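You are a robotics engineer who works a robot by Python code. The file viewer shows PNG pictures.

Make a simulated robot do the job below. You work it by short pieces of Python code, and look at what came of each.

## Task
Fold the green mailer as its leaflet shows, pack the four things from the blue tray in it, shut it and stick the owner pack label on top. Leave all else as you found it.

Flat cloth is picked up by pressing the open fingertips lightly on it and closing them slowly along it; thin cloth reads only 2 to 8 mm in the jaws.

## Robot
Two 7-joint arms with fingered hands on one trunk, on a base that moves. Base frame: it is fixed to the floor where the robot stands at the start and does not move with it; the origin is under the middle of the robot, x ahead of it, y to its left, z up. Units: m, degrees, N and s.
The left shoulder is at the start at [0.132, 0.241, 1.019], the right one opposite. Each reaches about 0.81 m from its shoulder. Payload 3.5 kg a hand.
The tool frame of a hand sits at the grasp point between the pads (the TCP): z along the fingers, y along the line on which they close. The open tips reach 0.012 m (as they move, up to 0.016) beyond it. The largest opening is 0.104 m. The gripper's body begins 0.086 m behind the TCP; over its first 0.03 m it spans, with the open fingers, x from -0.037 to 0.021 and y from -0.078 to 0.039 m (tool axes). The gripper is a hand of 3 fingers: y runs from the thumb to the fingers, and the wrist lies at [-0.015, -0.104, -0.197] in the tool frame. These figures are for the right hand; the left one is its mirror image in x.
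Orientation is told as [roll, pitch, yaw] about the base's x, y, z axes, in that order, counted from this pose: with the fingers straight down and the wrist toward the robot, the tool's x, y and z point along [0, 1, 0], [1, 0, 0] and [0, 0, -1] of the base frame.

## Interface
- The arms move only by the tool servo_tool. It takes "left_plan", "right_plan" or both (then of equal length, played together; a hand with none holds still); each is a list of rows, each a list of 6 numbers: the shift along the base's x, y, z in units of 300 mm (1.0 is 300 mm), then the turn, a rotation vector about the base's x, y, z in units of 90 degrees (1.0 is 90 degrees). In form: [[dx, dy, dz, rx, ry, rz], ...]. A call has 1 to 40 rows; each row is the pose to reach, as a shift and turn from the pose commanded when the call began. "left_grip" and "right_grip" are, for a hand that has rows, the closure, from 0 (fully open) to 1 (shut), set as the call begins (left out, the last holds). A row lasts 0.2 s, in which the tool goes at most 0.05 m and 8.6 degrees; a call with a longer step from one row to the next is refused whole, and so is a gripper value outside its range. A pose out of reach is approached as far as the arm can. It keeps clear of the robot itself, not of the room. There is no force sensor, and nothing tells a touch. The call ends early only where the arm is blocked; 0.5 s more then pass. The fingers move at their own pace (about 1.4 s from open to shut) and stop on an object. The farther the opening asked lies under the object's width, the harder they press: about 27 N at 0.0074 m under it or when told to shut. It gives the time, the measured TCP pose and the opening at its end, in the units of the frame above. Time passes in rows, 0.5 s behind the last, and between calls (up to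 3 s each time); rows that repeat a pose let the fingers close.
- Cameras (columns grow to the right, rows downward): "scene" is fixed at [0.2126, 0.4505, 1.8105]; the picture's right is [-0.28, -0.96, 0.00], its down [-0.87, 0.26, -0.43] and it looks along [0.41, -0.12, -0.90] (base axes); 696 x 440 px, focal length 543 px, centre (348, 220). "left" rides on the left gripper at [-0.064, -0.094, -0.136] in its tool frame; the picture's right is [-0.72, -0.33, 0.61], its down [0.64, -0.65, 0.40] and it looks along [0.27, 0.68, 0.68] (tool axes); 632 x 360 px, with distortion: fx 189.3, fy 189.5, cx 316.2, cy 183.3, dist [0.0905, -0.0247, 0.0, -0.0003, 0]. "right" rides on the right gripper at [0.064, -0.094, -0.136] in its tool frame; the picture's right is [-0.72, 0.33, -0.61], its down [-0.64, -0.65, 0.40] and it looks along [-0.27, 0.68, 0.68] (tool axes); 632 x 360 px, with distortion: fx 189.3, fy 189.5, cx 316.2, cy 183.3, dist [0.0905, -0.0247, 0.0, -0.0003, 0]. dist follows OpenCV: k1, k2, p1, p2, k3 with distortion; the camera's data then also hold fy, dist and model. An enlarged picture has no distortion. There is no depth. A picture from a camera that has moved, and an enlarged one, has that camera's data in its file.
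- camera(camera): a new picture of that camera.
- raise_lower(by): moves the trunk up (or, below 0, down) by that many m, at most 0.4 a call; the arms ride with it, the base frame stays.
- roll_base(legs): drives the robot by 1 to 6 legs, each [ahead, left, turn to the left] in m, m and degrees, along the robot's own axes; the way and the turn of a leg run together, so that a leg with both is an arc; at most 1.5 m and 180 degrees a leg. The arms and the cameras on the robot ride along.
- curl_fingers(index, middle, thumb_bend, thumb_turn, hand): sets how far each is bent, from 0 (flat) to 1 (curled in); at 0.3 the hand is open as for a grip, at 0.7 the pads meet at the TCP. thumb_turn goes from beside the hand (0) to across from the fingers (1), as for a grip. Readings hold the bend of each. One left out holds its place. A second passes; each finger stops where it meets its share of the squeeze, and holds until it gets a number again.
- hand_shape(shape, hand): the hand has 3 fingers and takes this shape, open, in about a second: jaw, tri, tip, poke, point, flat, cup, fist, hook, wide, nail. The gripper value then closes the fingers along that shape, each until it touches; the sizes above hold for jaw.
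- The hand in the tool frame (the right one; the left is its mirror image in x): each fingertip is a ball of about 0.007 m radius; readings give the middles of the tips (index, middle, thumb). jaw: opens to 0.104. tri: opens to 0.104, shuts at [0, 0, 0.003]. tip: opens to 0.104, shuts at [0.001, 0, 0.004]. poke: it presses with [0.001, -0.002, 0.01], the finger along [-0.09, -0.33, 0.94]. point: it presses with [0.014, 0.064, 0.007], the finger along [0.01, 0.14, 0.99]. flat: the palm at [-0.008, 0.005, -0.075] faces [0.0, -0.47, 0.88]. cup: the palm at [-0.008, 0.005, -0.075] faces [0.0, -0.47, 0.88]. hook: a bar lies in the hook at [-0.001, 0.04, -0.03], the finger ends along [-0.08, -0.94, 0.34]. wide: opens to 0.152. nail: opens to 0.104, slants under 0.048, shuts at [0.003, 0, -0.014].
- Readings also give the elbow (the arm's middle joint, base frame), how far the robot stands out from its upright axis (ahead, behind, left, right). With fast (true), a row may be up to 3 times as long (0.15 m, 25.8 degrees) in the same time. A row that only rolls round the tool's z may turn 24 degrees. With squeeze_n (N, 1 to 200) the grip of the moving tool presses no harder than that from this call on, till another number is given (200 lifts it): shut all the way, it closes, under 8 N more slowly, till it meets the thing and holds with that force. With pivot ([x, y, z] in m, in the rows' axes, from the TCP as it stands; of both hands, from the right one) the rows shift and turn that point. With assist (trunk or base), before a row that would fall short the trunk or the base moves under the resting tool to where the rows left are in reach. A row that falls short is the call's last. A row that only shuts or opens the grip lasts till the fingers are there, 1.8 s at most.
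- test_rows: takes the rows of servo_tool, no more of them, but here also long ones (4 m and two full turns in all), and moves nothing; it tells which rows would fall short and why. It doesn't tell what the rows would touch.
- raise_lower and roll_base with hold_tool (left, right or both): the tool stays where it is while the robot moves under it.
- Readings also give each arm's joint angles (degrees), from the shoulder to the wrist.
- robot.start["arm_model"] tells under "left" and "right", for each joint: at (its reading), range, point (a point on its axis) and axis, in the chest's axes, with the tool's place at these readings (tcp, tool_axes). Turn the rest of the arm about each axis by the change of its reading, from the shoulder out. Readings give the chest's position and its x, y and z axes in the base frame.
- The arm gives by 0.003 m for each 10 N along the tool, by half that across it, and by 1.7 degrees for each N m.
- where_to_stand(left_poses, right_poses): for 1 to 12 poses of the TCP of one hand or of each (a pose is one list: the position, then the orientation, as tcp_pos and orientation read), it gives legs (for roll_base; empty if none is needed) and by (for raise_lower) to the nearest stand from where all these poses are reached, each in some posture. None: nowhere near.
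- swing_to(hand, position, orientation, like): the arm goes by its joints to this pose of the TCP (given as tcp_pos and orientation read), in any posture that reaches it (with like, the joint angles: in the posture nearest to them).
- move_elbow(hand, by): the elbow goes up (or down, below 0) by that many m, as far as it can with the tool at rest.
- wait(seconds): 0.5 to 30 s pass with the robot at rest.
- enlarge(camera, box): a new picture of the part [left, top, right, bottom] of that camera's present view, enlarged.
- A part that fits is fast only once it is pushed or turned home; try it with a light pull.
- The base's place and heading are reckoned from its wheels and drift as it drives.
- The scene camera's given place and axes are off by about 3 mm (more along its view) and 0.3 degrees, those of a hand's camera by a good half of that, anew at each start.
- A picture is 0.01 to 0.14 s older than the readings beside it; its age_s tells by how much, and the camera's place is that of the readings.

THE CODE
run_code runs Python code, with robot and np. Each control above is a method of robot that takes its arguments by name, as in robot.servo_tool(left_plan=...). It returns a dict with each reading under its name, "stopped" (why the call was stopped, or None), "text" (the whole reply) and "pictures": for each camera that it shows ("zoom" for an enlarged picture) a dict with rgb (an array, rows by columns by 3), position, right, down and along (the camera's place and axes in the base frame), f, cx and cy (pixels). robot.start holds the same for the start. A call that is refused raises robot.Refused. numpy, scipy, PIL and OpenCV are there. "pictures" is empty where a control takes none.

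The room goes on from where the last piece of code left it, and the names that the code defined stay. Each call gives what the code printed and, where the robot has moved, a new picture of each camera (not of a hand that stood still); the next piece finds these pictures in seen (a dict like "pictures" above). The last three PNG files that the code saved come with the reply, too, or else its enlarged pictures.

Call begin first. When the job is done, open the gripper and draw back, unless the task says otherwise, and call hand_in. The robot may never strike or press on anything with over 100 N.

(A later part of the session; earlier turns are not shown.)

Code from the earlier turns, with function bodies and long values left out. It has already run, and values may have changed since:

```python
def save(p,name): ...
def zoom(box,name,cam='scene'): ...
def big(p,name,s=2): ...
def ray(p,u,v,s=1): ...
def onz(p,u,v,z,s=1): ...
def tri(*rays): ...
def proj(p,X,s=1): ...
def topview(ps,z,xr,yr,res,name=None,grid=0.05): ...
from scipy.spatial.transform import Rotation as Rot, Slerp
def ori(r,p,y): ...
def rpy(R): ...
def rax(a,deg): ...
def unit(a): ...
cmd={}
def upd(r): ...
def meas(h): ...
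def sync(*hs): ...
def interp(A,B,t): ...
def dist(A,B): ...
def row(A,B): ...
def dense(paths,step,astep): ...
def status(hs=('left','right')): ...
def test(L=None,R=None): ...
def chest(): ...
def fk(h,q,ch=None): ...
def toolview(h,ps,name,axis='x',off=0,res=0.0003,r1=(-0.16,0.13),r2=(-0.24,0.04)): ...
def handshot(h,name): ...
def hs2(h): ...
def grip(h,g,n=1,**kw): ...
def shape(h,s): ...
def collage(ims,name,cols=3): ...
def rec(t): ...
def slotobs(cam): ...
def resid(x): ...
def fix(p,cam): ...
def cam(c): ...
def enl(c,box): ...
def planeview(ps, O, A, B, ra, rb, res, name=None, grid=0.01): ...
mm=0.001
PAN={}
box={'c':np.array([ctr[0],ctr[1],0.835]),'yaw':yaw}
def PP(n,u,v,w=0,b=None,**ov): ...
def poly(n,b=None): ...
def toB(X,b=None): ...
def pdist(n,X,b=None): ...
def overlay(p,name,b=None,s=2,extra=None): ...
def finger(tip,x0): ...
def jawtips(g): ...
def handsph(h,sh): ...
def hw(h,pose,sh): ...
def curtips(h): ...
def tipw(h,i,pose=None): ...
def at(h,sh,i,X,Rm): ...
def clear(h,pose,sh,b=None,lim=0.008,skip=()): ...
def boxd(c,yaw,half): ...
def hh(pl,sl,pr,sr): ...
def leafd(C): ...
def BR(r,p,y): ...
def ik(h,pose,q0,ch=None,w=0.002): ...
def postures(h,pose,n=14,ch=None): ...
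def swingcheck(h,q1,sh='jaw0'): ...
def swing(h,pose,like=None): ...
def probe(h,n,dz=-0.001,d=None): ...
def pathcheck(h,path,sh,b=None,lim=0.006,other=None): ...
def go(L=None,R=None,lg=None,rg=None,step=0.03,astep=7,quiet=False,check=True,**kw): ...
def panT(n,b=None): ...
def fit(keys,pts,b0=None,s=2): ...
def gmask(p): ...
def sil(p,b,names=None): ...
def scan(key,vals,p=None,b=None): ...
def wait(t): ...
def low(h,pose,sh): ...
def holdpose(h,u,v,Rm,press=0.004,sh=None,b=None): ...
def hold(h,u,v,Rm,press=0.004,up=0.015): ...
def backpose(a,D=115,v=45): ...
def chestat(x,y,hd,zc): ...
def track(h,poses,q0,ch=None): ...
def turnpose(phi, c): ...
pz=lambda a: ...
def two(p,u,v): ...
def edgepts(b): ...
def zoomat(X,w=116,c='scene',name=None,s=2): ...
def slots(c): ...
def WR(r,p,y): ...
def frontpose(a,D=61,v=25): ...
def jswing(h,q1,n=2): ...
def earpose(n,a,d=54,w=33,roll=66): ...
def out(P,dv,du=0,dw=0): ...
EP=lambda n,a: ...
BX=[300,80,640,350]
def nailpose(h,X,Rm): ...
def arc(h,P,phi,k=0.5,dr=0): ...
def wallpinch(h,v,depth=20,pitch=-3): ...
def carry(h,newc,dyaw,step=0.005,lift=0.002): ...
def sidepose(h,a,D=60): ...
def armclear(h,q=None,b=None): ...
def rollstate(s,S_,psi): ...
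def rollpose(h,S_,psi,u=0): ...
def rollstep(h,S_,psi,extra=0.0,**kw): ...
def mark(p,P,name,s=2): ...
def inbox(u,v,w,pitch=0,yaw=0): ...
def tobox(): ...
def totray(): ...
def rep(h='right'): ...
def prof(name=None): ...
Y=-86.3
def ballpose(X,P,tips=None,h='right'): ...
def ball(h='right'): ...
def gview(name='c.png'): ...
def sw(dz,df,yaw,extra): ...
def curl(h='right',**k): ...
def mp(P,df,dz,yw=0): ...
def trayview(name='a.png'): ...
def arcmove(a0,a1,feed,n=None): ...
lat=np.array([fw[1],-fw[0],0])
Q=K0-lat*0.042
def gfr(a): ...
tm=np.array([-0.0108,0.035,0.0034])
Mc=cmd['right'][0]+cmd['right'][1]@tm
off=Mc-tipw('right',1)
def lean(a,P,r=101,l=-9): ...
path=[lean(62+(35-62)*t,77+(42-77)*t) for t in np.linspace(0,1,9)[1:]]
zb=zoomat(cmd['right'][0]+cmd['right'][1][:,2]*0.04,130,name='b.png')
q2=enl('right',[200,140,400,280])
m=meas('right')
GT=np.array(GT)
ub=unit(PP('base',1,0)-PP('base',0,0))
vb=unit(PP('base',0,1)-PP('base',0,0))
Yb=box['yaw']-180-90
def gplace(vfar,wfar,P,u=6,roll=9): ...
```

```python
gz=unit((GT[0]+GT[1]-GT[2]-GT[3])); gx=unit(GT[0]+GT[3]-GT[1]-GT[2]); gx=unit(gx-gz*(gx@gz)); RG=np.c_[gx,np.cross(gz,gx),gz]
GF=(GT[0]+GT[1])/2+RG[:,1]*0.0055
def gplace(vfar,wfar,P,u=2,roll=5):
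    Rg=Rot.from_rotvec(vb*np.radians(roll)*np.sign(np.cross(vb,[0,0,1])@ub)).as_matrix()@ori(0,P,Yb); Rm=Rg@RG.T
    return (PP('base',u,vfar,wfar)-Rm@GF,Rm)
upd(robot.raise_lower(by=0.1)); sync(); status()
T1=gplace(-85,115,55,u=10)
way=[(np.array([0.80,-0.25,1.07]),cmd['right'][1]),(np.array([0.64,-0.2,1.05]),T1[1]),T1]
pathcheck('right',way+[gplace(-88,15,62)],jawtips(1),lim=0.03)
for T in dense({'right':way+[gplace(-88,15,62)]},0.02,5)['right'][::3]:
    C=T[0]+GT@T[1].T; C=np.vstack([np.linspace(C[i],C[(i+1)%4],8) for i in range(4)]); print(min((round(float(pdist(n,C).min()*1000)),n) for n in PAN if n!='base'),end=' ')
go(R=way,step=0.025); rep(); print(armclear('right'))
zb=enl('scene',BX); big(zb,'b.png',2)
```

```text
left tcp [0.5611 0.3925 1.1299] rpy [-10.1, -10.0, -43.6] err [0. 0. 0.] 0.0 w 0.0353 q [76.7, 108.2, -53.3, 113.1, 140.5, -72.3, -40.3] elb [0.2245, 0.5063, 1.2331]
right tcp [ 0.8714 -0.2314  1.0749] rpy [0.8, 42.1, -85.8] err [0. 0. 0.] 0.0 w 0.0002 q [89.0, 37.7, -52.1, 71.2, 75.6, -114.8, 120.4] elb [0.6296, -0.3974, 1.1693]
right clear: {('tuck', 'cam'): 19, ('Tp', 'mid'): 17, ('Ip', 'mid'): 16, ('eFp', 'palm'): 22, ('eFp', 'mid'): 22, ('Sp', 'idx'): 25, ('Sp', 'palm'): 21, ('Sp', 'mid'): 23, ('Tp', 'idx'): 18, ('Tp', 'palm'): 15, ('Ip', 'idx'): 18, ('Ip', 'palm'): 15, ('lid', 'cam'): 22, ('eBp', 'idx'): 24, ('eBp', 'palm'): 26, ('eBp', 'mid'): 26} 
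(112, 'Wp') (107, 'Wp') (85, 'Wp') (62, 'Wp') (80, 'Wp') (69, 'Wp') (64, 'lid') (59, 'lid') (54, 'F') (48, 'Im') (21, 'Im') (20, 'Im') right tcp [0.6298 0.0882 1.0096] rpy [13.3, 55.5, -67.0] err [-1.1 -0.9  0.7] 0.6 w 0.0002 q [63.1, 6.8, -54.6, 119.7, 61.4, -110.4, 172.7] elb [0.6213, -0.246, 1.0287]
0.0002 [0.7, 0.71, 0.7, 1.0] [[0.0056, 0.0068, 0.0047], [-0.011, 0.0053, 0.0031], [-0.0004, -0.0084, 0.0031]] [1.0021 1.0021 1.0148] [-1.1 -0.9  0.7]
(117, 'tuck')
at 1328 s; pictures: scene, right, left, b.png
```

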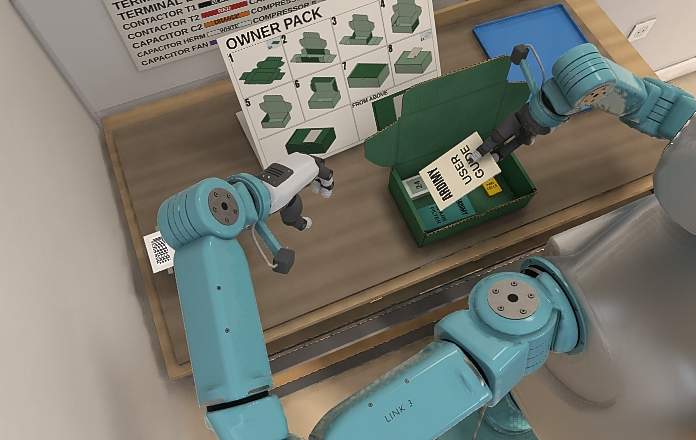

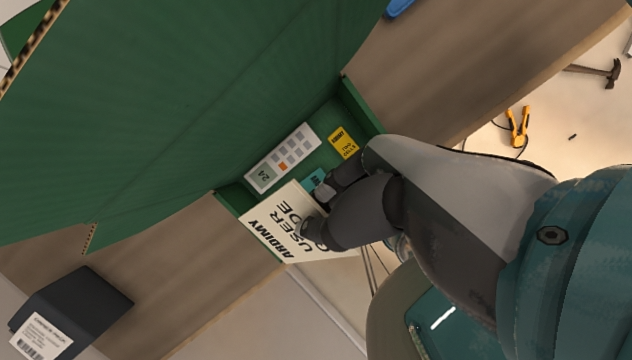

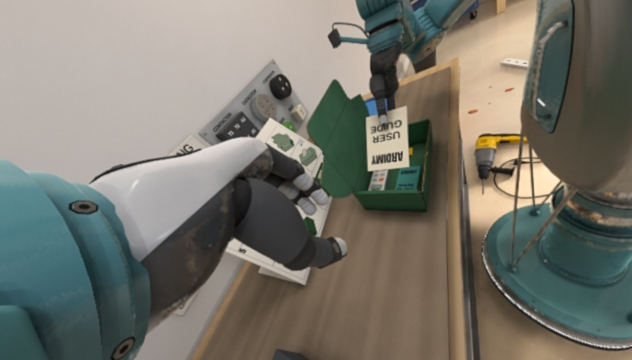

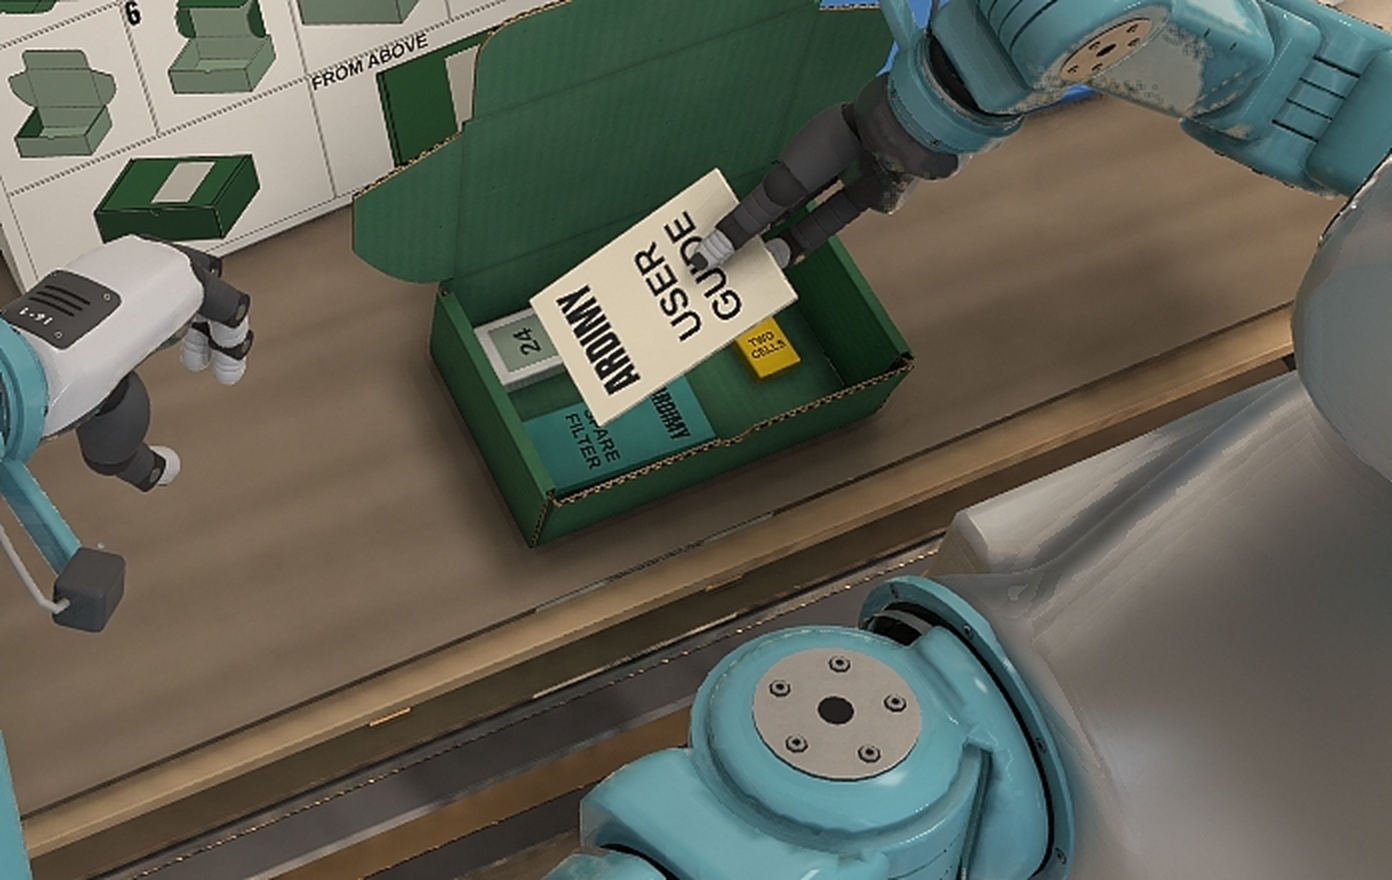

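```python
T2=gplace(-88,18,60,u=0)
print(test(R=[T2]))
go(R=[gplace(-86,50,58,u=2),T2],step=0.012); rep(); print(armclear('right'))
zb=enl('scene',[370,130,560,250]); big(zb,'b.png',2)
print([toB(tipw('right',i)).round(1) for i in range(3)])
def fing(v,w,P,g,u=-1):
    Rm=gplace(0,0,P)[1]; t=jawtips(g); return (PP('base',u,v,w)-Rm@((t[0]+t[1])/2),Rm)
for a in [(4,62,60,0.7),(8,45,52,0.7),(14,31,46,0.7),(30,29,44,0.7),(48,29,40,0.7),(50,70,40,0.7)]:
    print(a,clear('right',fing(*a),jawtips(a[3]),lim=0.012))
```

```text
every row is in reach
right fingertips at the last pose, as now bent (base frame): [[0.647, 0.089, 0.898], [0.631, 0.086, 0.898], [0.639, 0.094, 0.911]]
right tcp [0.6413 0.0879 0.9038] rpy [16.5, 59.9, -64.1] err [-0.3 -0.5 -0.7] 0.4 w 0.0002 q [50.3, 15.7, -61.6, 116.2, 49.8, -91.1, 161.3] elb [0.58, -0.2961, 0.9811]
0.0002 [0.7, 0.71, 0.7, 1.0] [[0.0056, 0.0068, 0.0047], [-0.011, 0.0053, 0.0031], [-0.0004, -0.0084, 0.0031]] [0.8965 0.8962 0.9095] [-0.3 -0.5 -0.7]
(80, 'tuck')
[array([-5.9, -1.4, 62.2]), array([10.7,  0.8, 61.9]), array([ 2.6, -6.6, 75.2])]
(4, 62, 60, 0.7) {}
(8, 45, 52, 0.7) {}
(14, 31, 46, 0.7) {}
(30, 29, 44, 0.7) {('Tp', 'idx'): 10, ('Tp', 'palm'): 11, ('Tp', 'mid'): 7, ('Ip', 'idx'): 10, ('Ip', 'palm'): 11, ('Ip', 'mid'): 7}
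(48, 29, 40, 0.7) {('eFp', 'mid'): 8, ('eBp', 'idx'): 9, ('Sp', 'idx'): 6, ('Sp', 'palm'): 8, ('Sp', 'mid'): 3, ('Tp', 'idx'): 1, ('Tp', 'palm'): 5, ('Tp', 'mid'): -2, ('Ip', 'idx'): 1, ('Ip', 'palm'): 5, ('Ip', 'mid'): -2}
(50, 70, 40, 0.7) {}
at 1331 s; pictures: scene, right, b.png
```

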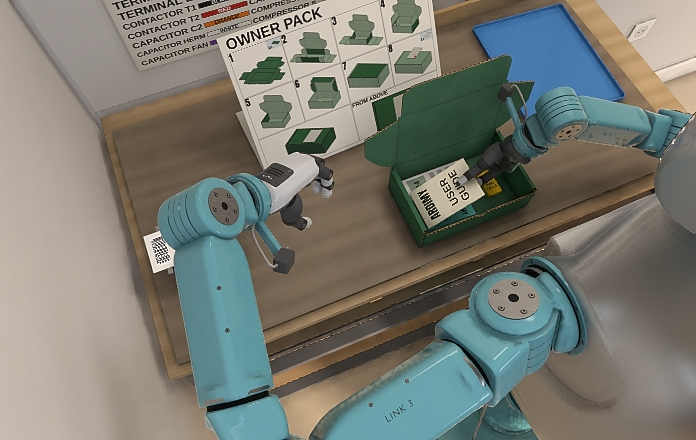

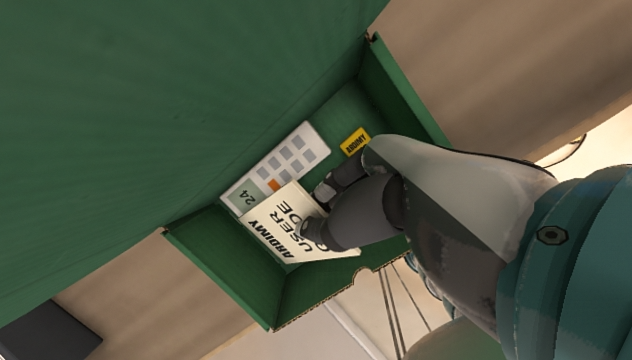

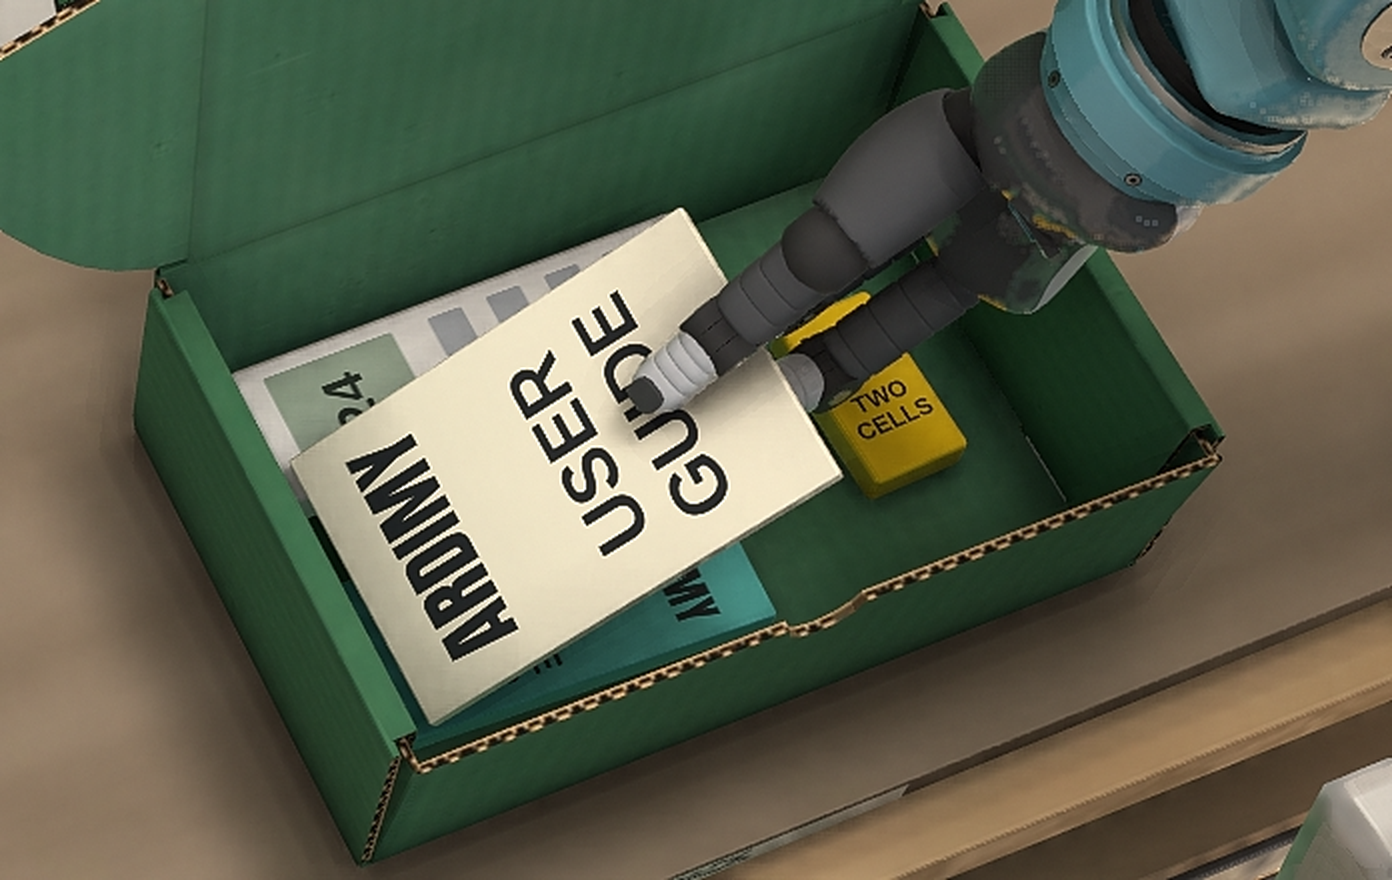

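```python
pl=[(10,42,52,0.7),(16,31,42,0.7),(32,29,32,0.7),(48,29,26,0.7),(52,45,26,0.7),(50,110,35,0.7)]
pathcheck('right',[fing(*a) for a in pl],jawtips(0.7),lim=0.012); print(test(R=[fing(*a) for a in pl]))
grip('right',0.7,n=4); rep()
go(R=[fing(*a) for a in pl[:2]],step=0.008,astep=4)
za=enl('scene',[370,130,560,250]); big(za,'a.png',2)
```

```text
right clear: {} 
right hand would fall short: row 5, 6 (row 5: joint 6, 7 at its end (1 is at the shoulder); short by 0.017 m and 0.0 degrees; another posture of the arm reaches the last pose; with assist the robot looks for a place from which the rows are in reach)
right fingertips at the last pose, as now bent (base frame): [[0.652, 0.052, 0.955], [0.636, 0.049, 0.956], [0.643, 0.062, 0.964]]
0.0292 [0.58, 0.58, 0.59, 1.0] [[0.0058, 0.0223, 0.0041], [-0.0114, 0.0228, 0.0044], [0.0007, -0.0229, 0.0034]] [0.8835 0.8805 0.9223] [-0.4 -0.7 -0.5]
right tcp [0.6424 0.0846 0.8858] rpy [8.5, 42.7, -71.8] err [ 0.3 -1.2  2.1] 0.5 w 0.0292 q [57.1, 6.6, -68.2, 108.2, 47.8, -106.6, 166.8] elb [0.6031, -0.2408, 1.0015]
at 1335 s; pictures: scene, right, a.png
```

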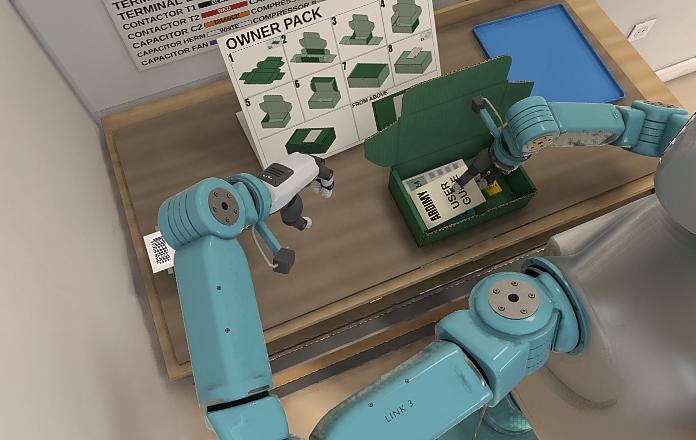

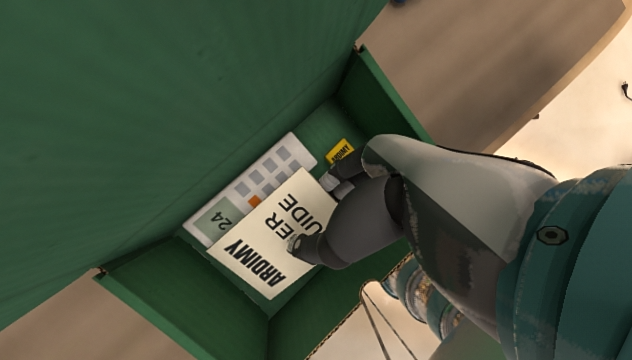

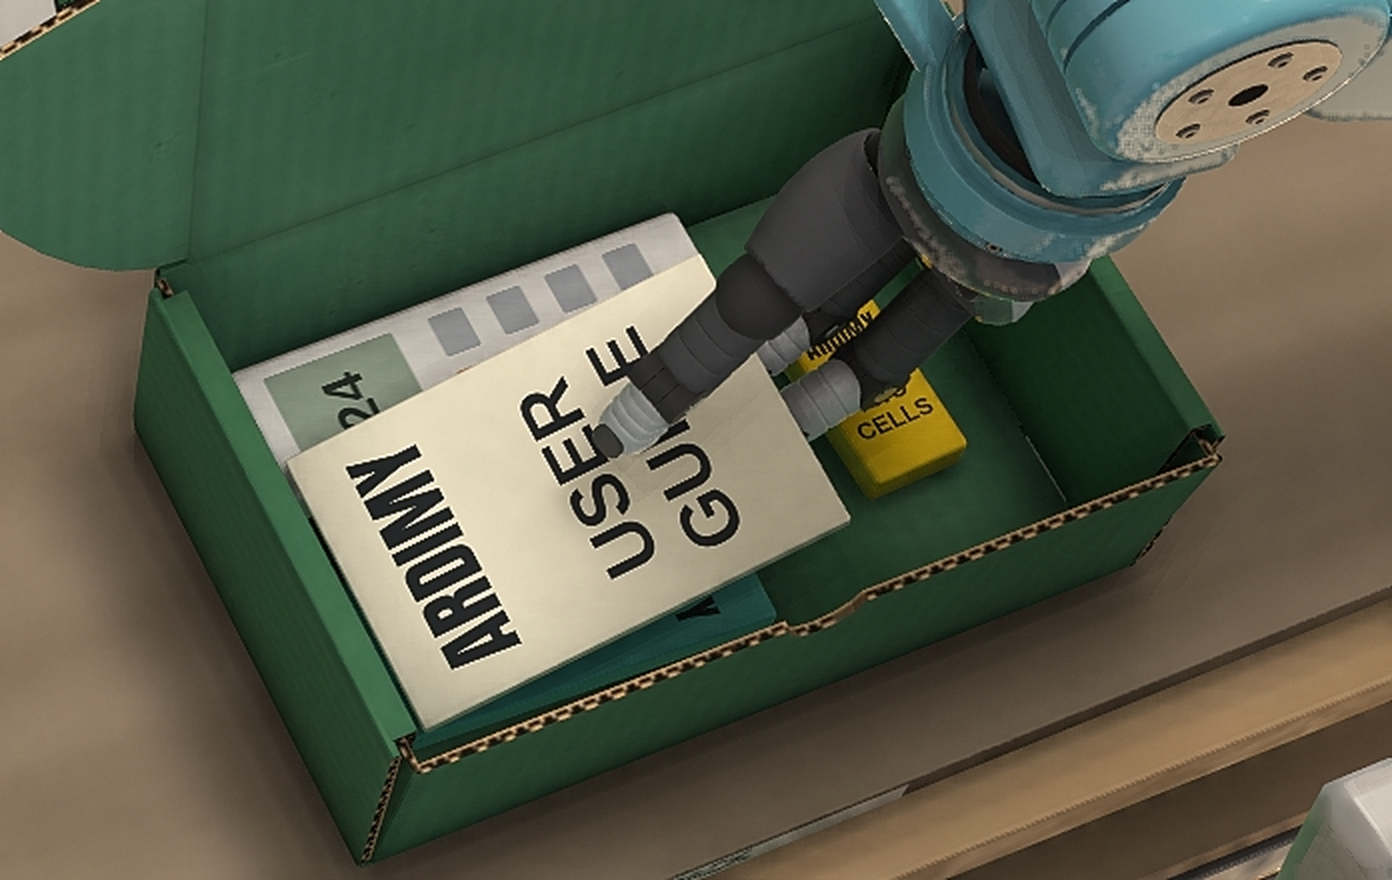

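```python
def fing(v,w,P,g,yw=0,u=-1):
    Rm=rax([0,0,1],yw)@gplace(0,0,P)[1]; t=jawtips(g); return (PP('base',u,v,w)-Rm@((t[0]+t[1])/2),Rm)
pl=[(32,28,34,0.7,5),(50,29,29,0.7,10),(52,48,30,0.7,18),(45,120,35,0.7,35,15)]
pathcheck('right',[fing(*a) for a in pl],jawtips(0.7),lim=0.015); print(test(R=[fing(*a) for a in pl]))
go(R=[fing(*a) for a in pl[:2]],step=0.008,astep=4)
za=enl('scene',[370,130,560,250]); big(za,'a.png',2)
```

```text
right clear: {('Tp', 'mid'): 7, ('Ip', 'mid'): 7, ('Sp', 'mid'): 13, ('Tp', 'idx'): 13, ('Ip', 'idx'): 13} 
every row is in reach
right fingertips at the last pose, as now bent (base frame): [[0.637, 0.046, 0.956], [0.626, 0.034, 0.954], [0.605, 0.065, 0.983]]
right tcp [0.6428 0.0548 0.8791] rpy [5.7, 30.1, -64.7] err [ 0.1 -0.3  0.9] 0.4 w 0.0292 q [68.3, 7.2, -78.9, 106.2, 56.2, -109.1, 164.4] elb [0.6303, -0.2418, 1.0443]
at 1336 s; pictures: scene, right, a.png
```

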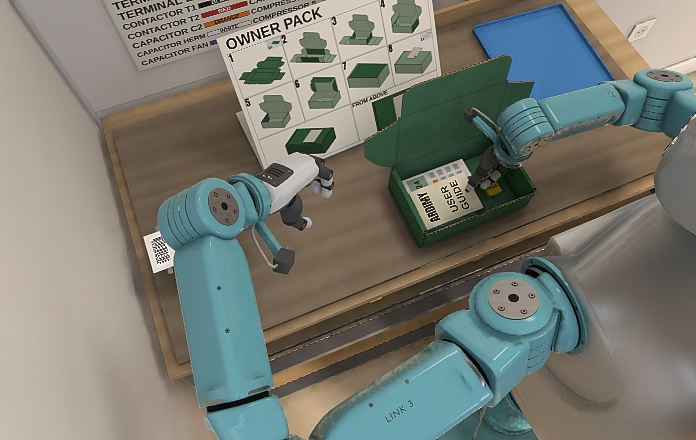

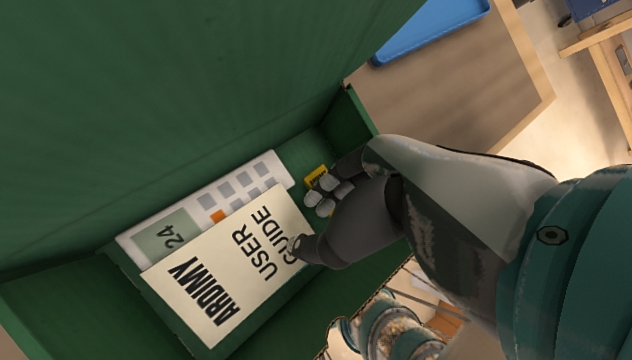

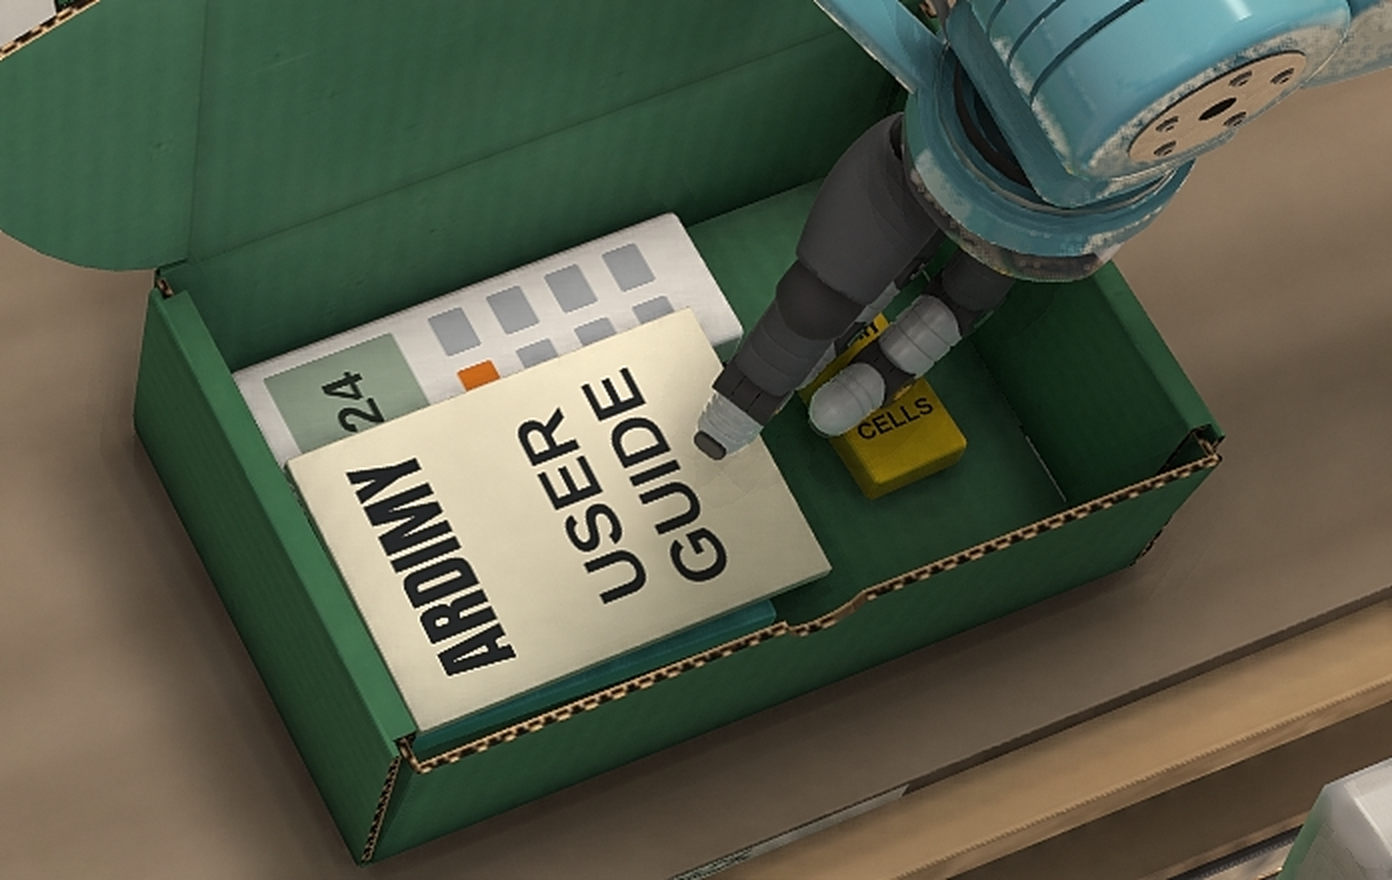

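```python
go(R=[fing(*a) for a in pl[2:]],step=0.015,astep=5)
p=cam('right'); big(p,'b.png',2)
planeview([p],PP('base',0,0,20),-ub,-vb,(-0.1,0.1),(-0.14,0.14),0.00022,'c.png')
go(R=[(np.array([0.64,-0.15,1.05]),ori(5,20,-30)),(np.array([0.80,-0.26,1.05]),ori(0,10,0))],step=0.04)
zt=trayview(); big(zt,'a.png',2)
```

```text
right tcp [0.6207 0.0511 0.9716] rpy [6.9, 35.5, -38.5] err [-0.  -1.9  0.7] 0.6 w 0.0292 q [88.4, 13.1, -80.8, 113.9, 78.8, -98.1, 147.1] elb [0.6586, -0.2668, 1.1453]
right tcp [ 0.7998 -0.2616  1.0521] rpy [-0.6, 10.0, -0.1] err [-0.2 -1.6  2.1] 0.6 w 0.0292 q [103.2, 60.7, -83.7, 111.3, 73.8, -84.8, 56.2] elb [0.5575, -0.4897, 1.2179]
at 1341 s; pictures: scene, right, b.png, c.png, a.png
```

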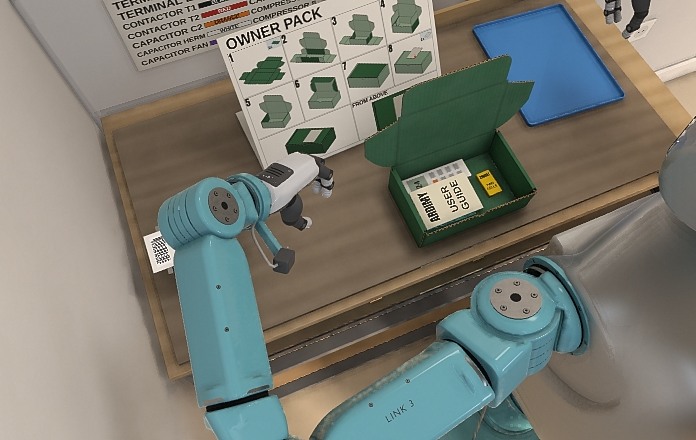

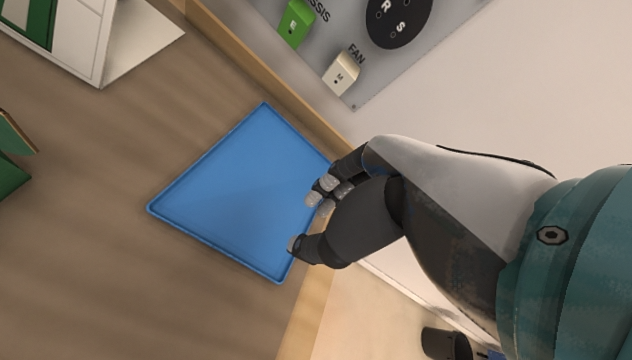

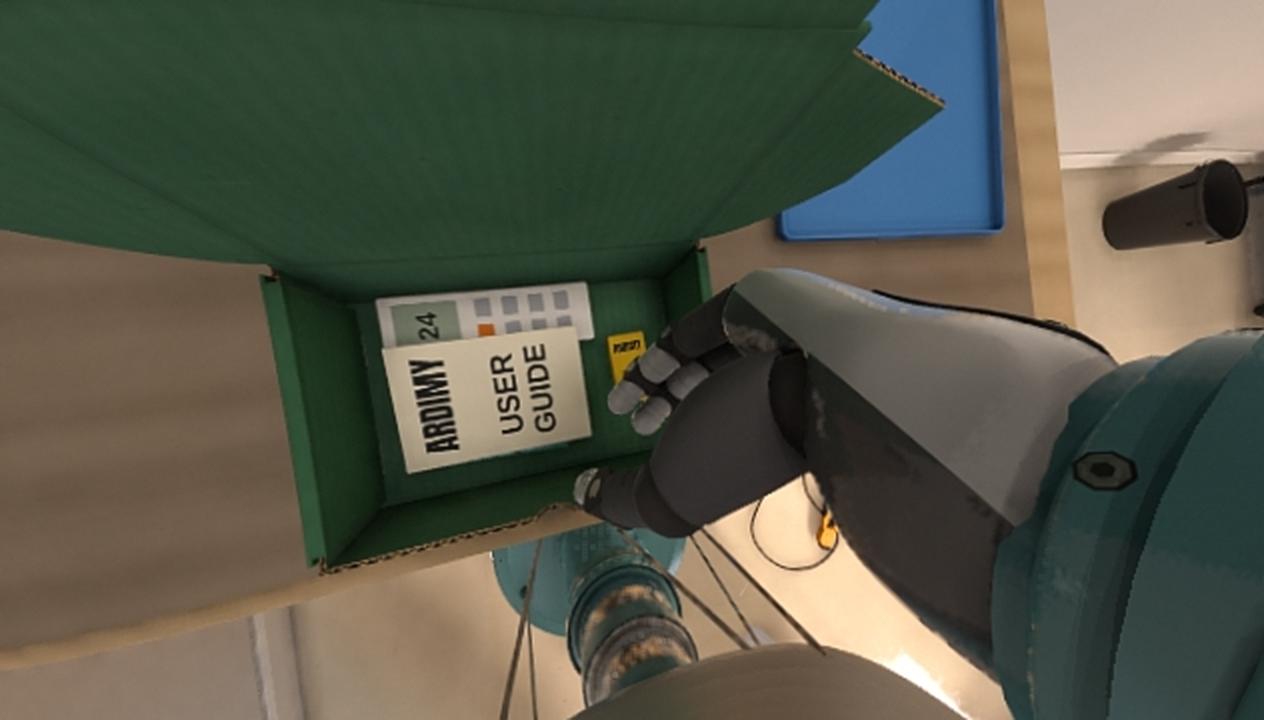

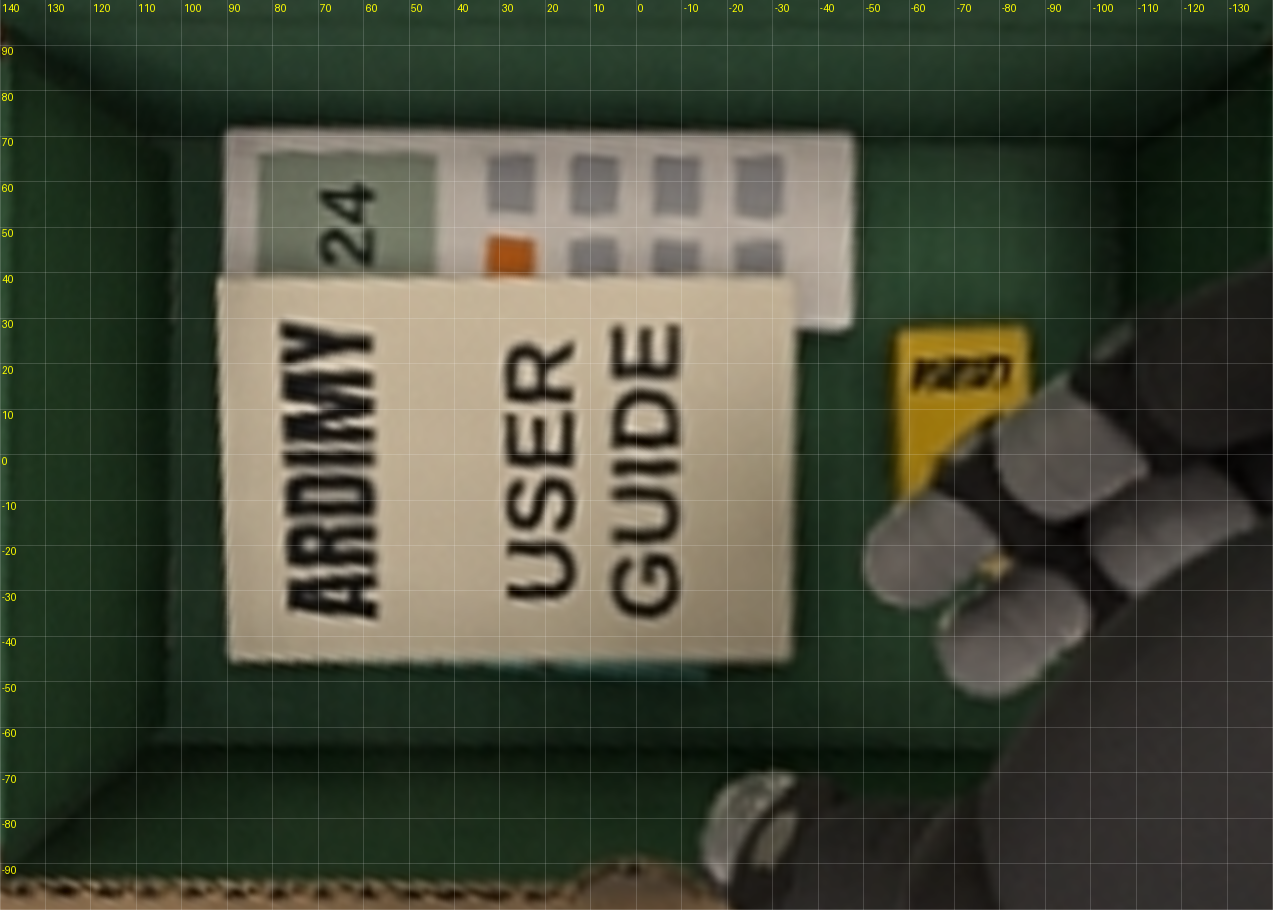

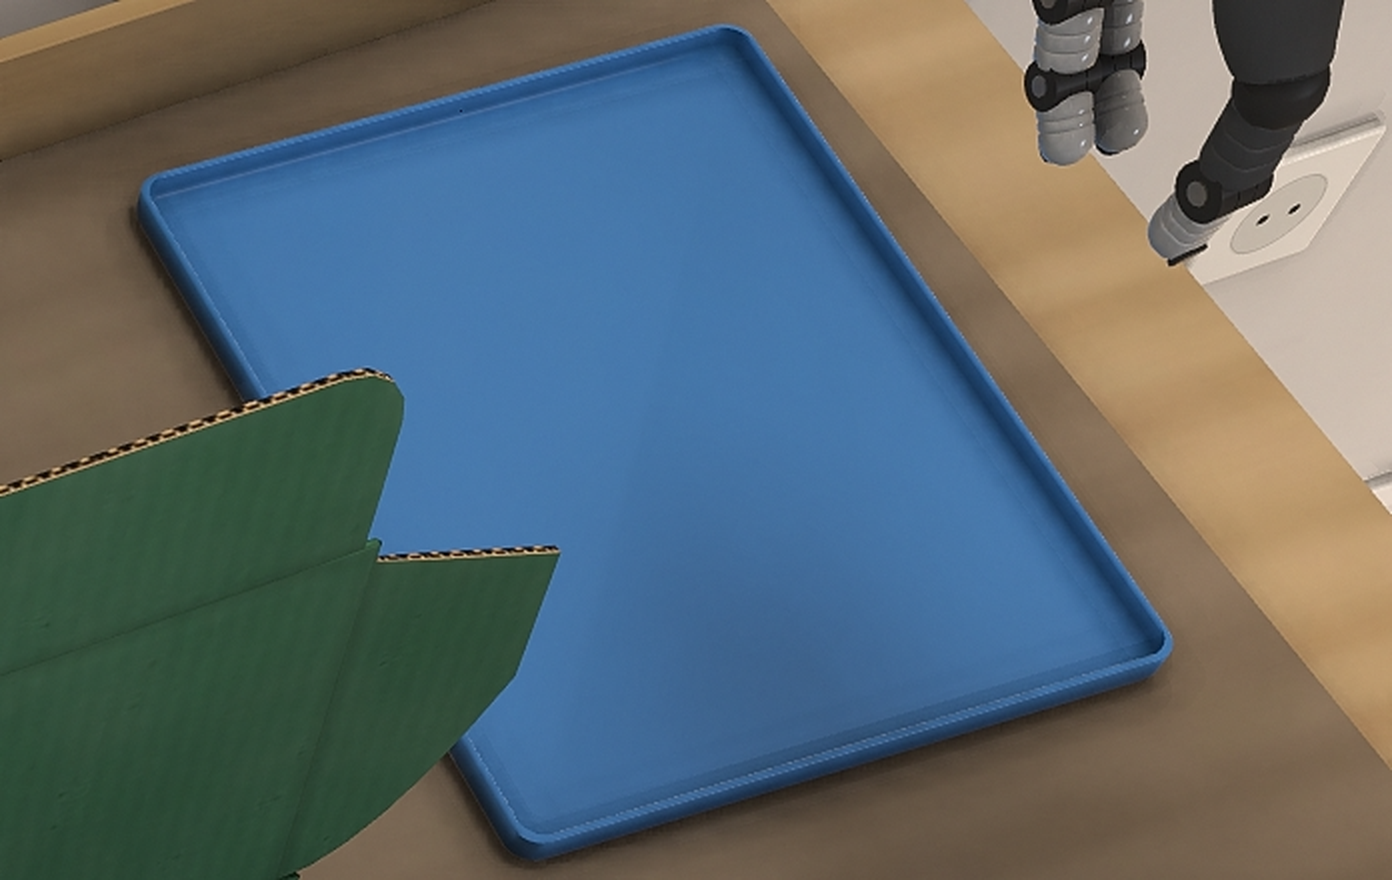

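```python
c1=onz(zt,1171,640,0.848,2); c2=onz(zt,742,29,0.848,2); print(c1,c2,np.degrees(np.arctan2(*(c2-c1)[[1,0]])))
grip('right',1,n=3,squeeze_n=200)
Rm=ori(0,0,3)
upd(robot.raise_lower(by=-0.08)); sync()
go(R=[(np.array([0.905,-0.325,0.90]),Rm),(np.array([0.905,-0.325,0.851]),Rm)],step=0.015); rep()
go(R=(np.array([0.908,-0.355,0.851]),Rm),step=0.004); rep()
go(R=[(np.array([0.907,-0.345,0.86]),Rm),(np.array([0.82,-0.28,1.0]),Rm)],quiet=True)
zt=trayview(); big(zt,'a.png',2)
```

```text
[ 0.771 -0.362  0.848] [ 1.06   -0.3501  0.848 ] 2.3539424933964685
right tcp [ 0.9057 -0.3246  0.8495] rpy [0.1, 0.1, 2.6] err [ 0.7  0.4 -1.5] 0.4 w 0.0 q [63.4, 58.6, -50.5, 96.5, 50.7, -66.4, 36.4] elb [0.5619, -0.4836, 1.02]
0.0 [0.71, 0.71, 0.7, 1.0] [[0.0056, 0.0051, 0.004], [-0.0111, 0.0035, 0.0029], [-0.0015, 0.0031, 0.0004]] [0.8455 0.8466 0.8491] [ 0.7  0.4 -1.5]
right tcp [ 0.9084 -0.3537  0.8484] rpy [0.1, 0.1, 2.7] err [ 0.4  1.3 -2.6] 0.3 w 0.0 q [62.6, 61.0, -49.4, 93.5, 54.1, -63.6, 31.6] elb [0.5522, -0.495, 1.0269]
0.0 [0.71, 0.71, 0.7, 1.0] [[0.0056, 0.0051, 0.004], [-0.0111, 0.0035, 0.0029], [-0.0015, 0.0031, 0.0004]] [0.8444 0.8455 0.848 ] [ 0.4  1.3 -2.6]
at 1351 s; pictures: scene, right, left, a.png
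```

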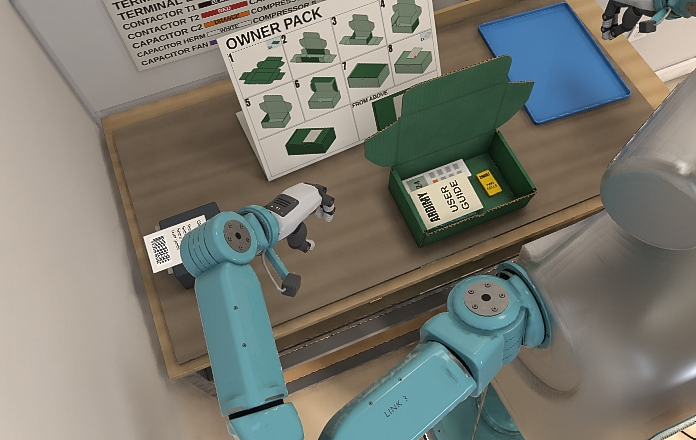

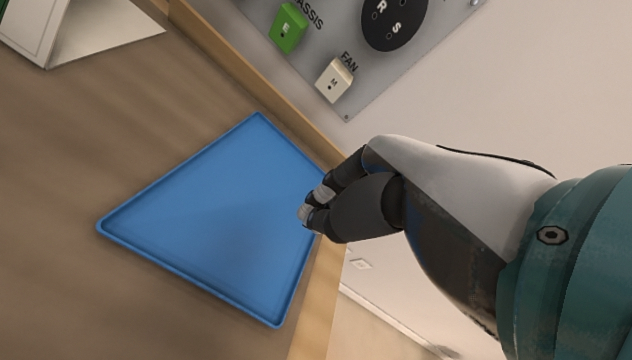

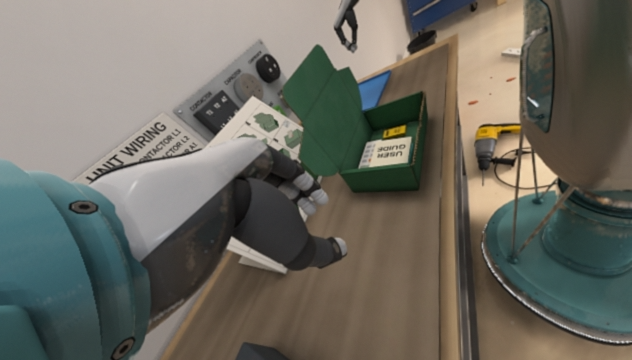

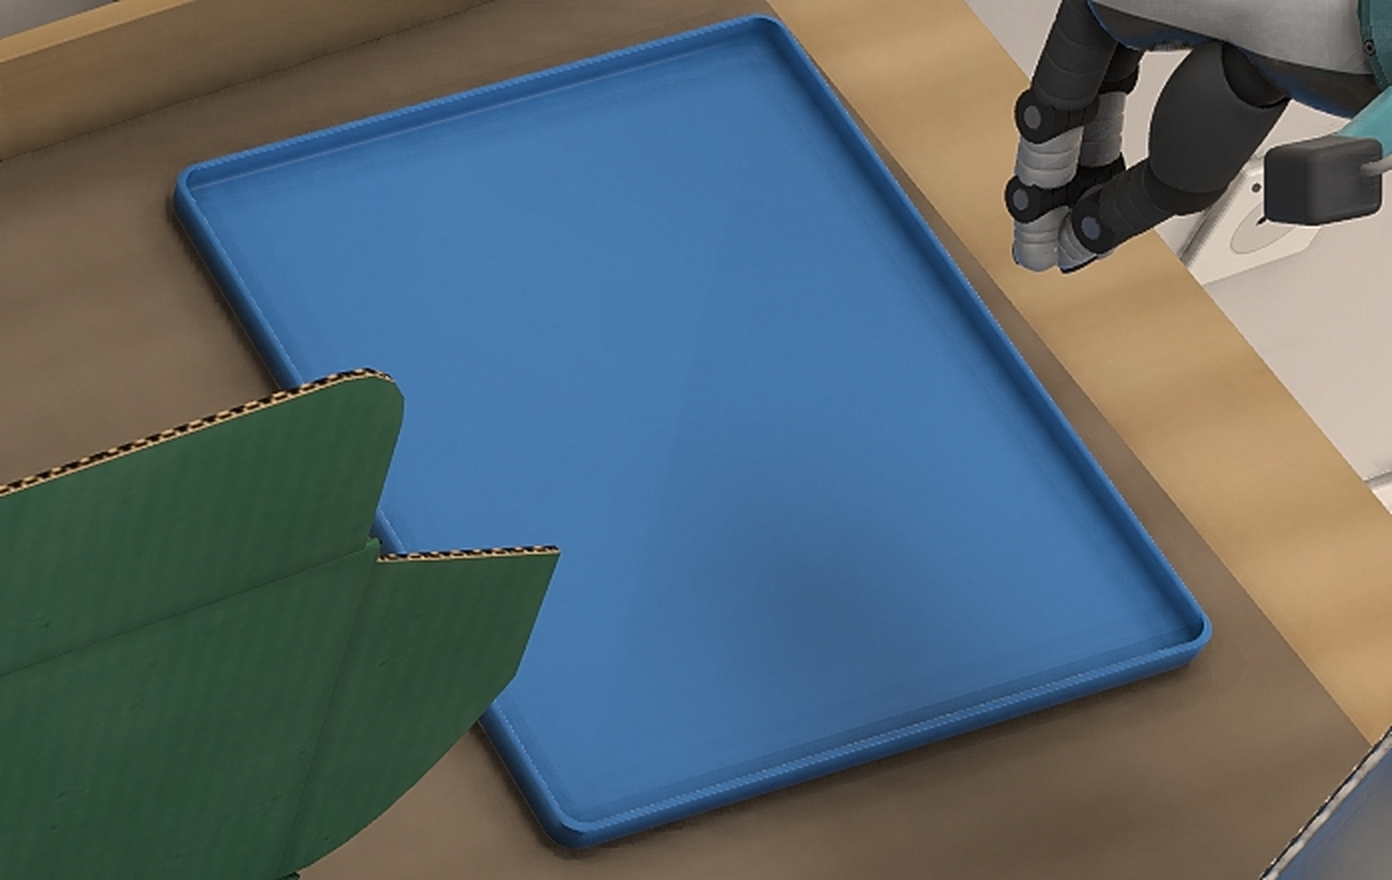

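```python
z=enl('scene',[290,30,445,128]); big(z,'a.png',2)
zb=enl('scene',[340,40,600,270]); overlay(zb,'b.png')
print(box); print(PAN)
```

```text
{'c': array([0.642 , 0.088 , 0.8343]), 'yaw': np.float64(186.19748571565086), 'F': 86, 'B': 86.3, 'lid': np.float64(-1.586134252737838), 'tuck': 0.0, 'eFp': 89, 'eBp': 89, 'Sp': 90, 'Tp': 90.0, 'Ip': 90.0, 'Wp': 0.0, 'eFm': 89, 'eBm': 89, 'Sm': 90, 'Tm': 90.0, 'Im': 90.0, 'Wm': 0.0}
{'base': (None, None, None, [(72, 119), (72, -119), (-72, -119), (-72, 119)]), 'F': ('base', (72, 0), (1, 0), [(72, 116), (145, 116), (145, -116), (72, -116)]), 'B': ('base', (-72, 0), (-1, 0), [(-72, 116), (-145.5, 116), (-145.5, -116), (-72, -116)]), 'lid': ('B', (-145.5, 0), (-1, 0), [(-145.5, 107), (-285.5, 107), (-285.5, -107), (-145.5, -107)]), 'tuck': ('lid', (-285.5, 0), (-1, 0), [(-285.5, 101.5), (-330, 101.5), (-345, 95), (-352, 80), (-352, -80), (-345, -95), (-330, -101.5), (-285.5, -101.5)]), 'eFp': ('F', (0, 115.5), (0, 1), [(75, 116), (75, 179), (79, 183), (127, 183), (140, 158), (143, 116)]), 'eBp': ('B', (0, 115.5), (0, 1), [(-75, 116), (-75, 179), (-79, 183), (-127, 183), (-140, 158), (-143, 116)]), 'Sp': ('base', (0, 119), (0, 1), [(73.5, 119), (73.5, 192.5), (-73.5, 192.5), (-73.5, 119)]), 'Tp': ('Sp', (0, 192.5), (0, 1), [(69, 192.5), (69, 199.5), (-69, 199.5), (-69, 192.5)]), 'Ip': ('Tp', (0, 199.5), (0, 1), [(69, 199.5), (66, 270), (-66, 270), (-69, 199.5)]), 'Wp': ('lid', (0, 107), (0, 1), [(-148, 107), (-150, 119), (-156, 130), (-163, 140), (-175, 150), (-188, 160), (-206, 170.5), (-256, 170.5), (-279, 107)]), 'eFm': ('F', (0, -115.5), (0, -1), [(75, -116), (75, -179), (79, -183), (127, -183), (140, -158), (143, -116)]), 'eBm': ('B', (0, -115.5), (0, -1), [(-75, -116), (-75, -179), (-79, -183), (-127, -183), (-140, -158),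 (-143, -116)]), 'Sm': ('base', (0, -119), (0, -1), [(73.5, -119), (73.5, -192.5), (-73.5, -192.5), (-73.5, -119)]), 'Tm': ('Sm', (0, -192.5), (0, -1), [(69, -192.5), (69, -199.5), (-69, -199.5), (-69, -192.5)]), 'Im': ('Tm', (0, -199.5), (0, -1), [(69, -199.5), (66, -270), (-66, -270), (-69, -199.5)]), 'Wm': ('lid', (0, -107), (0, -1), [(-148, -107), (-150, -119), (-156, -130), (-163, -140), (-175, -150), (-188, -160), (-206, -170.5), (-256, -170.5), (-279, -107)])}
at 1351 s; pictures: a.png, b.png
```

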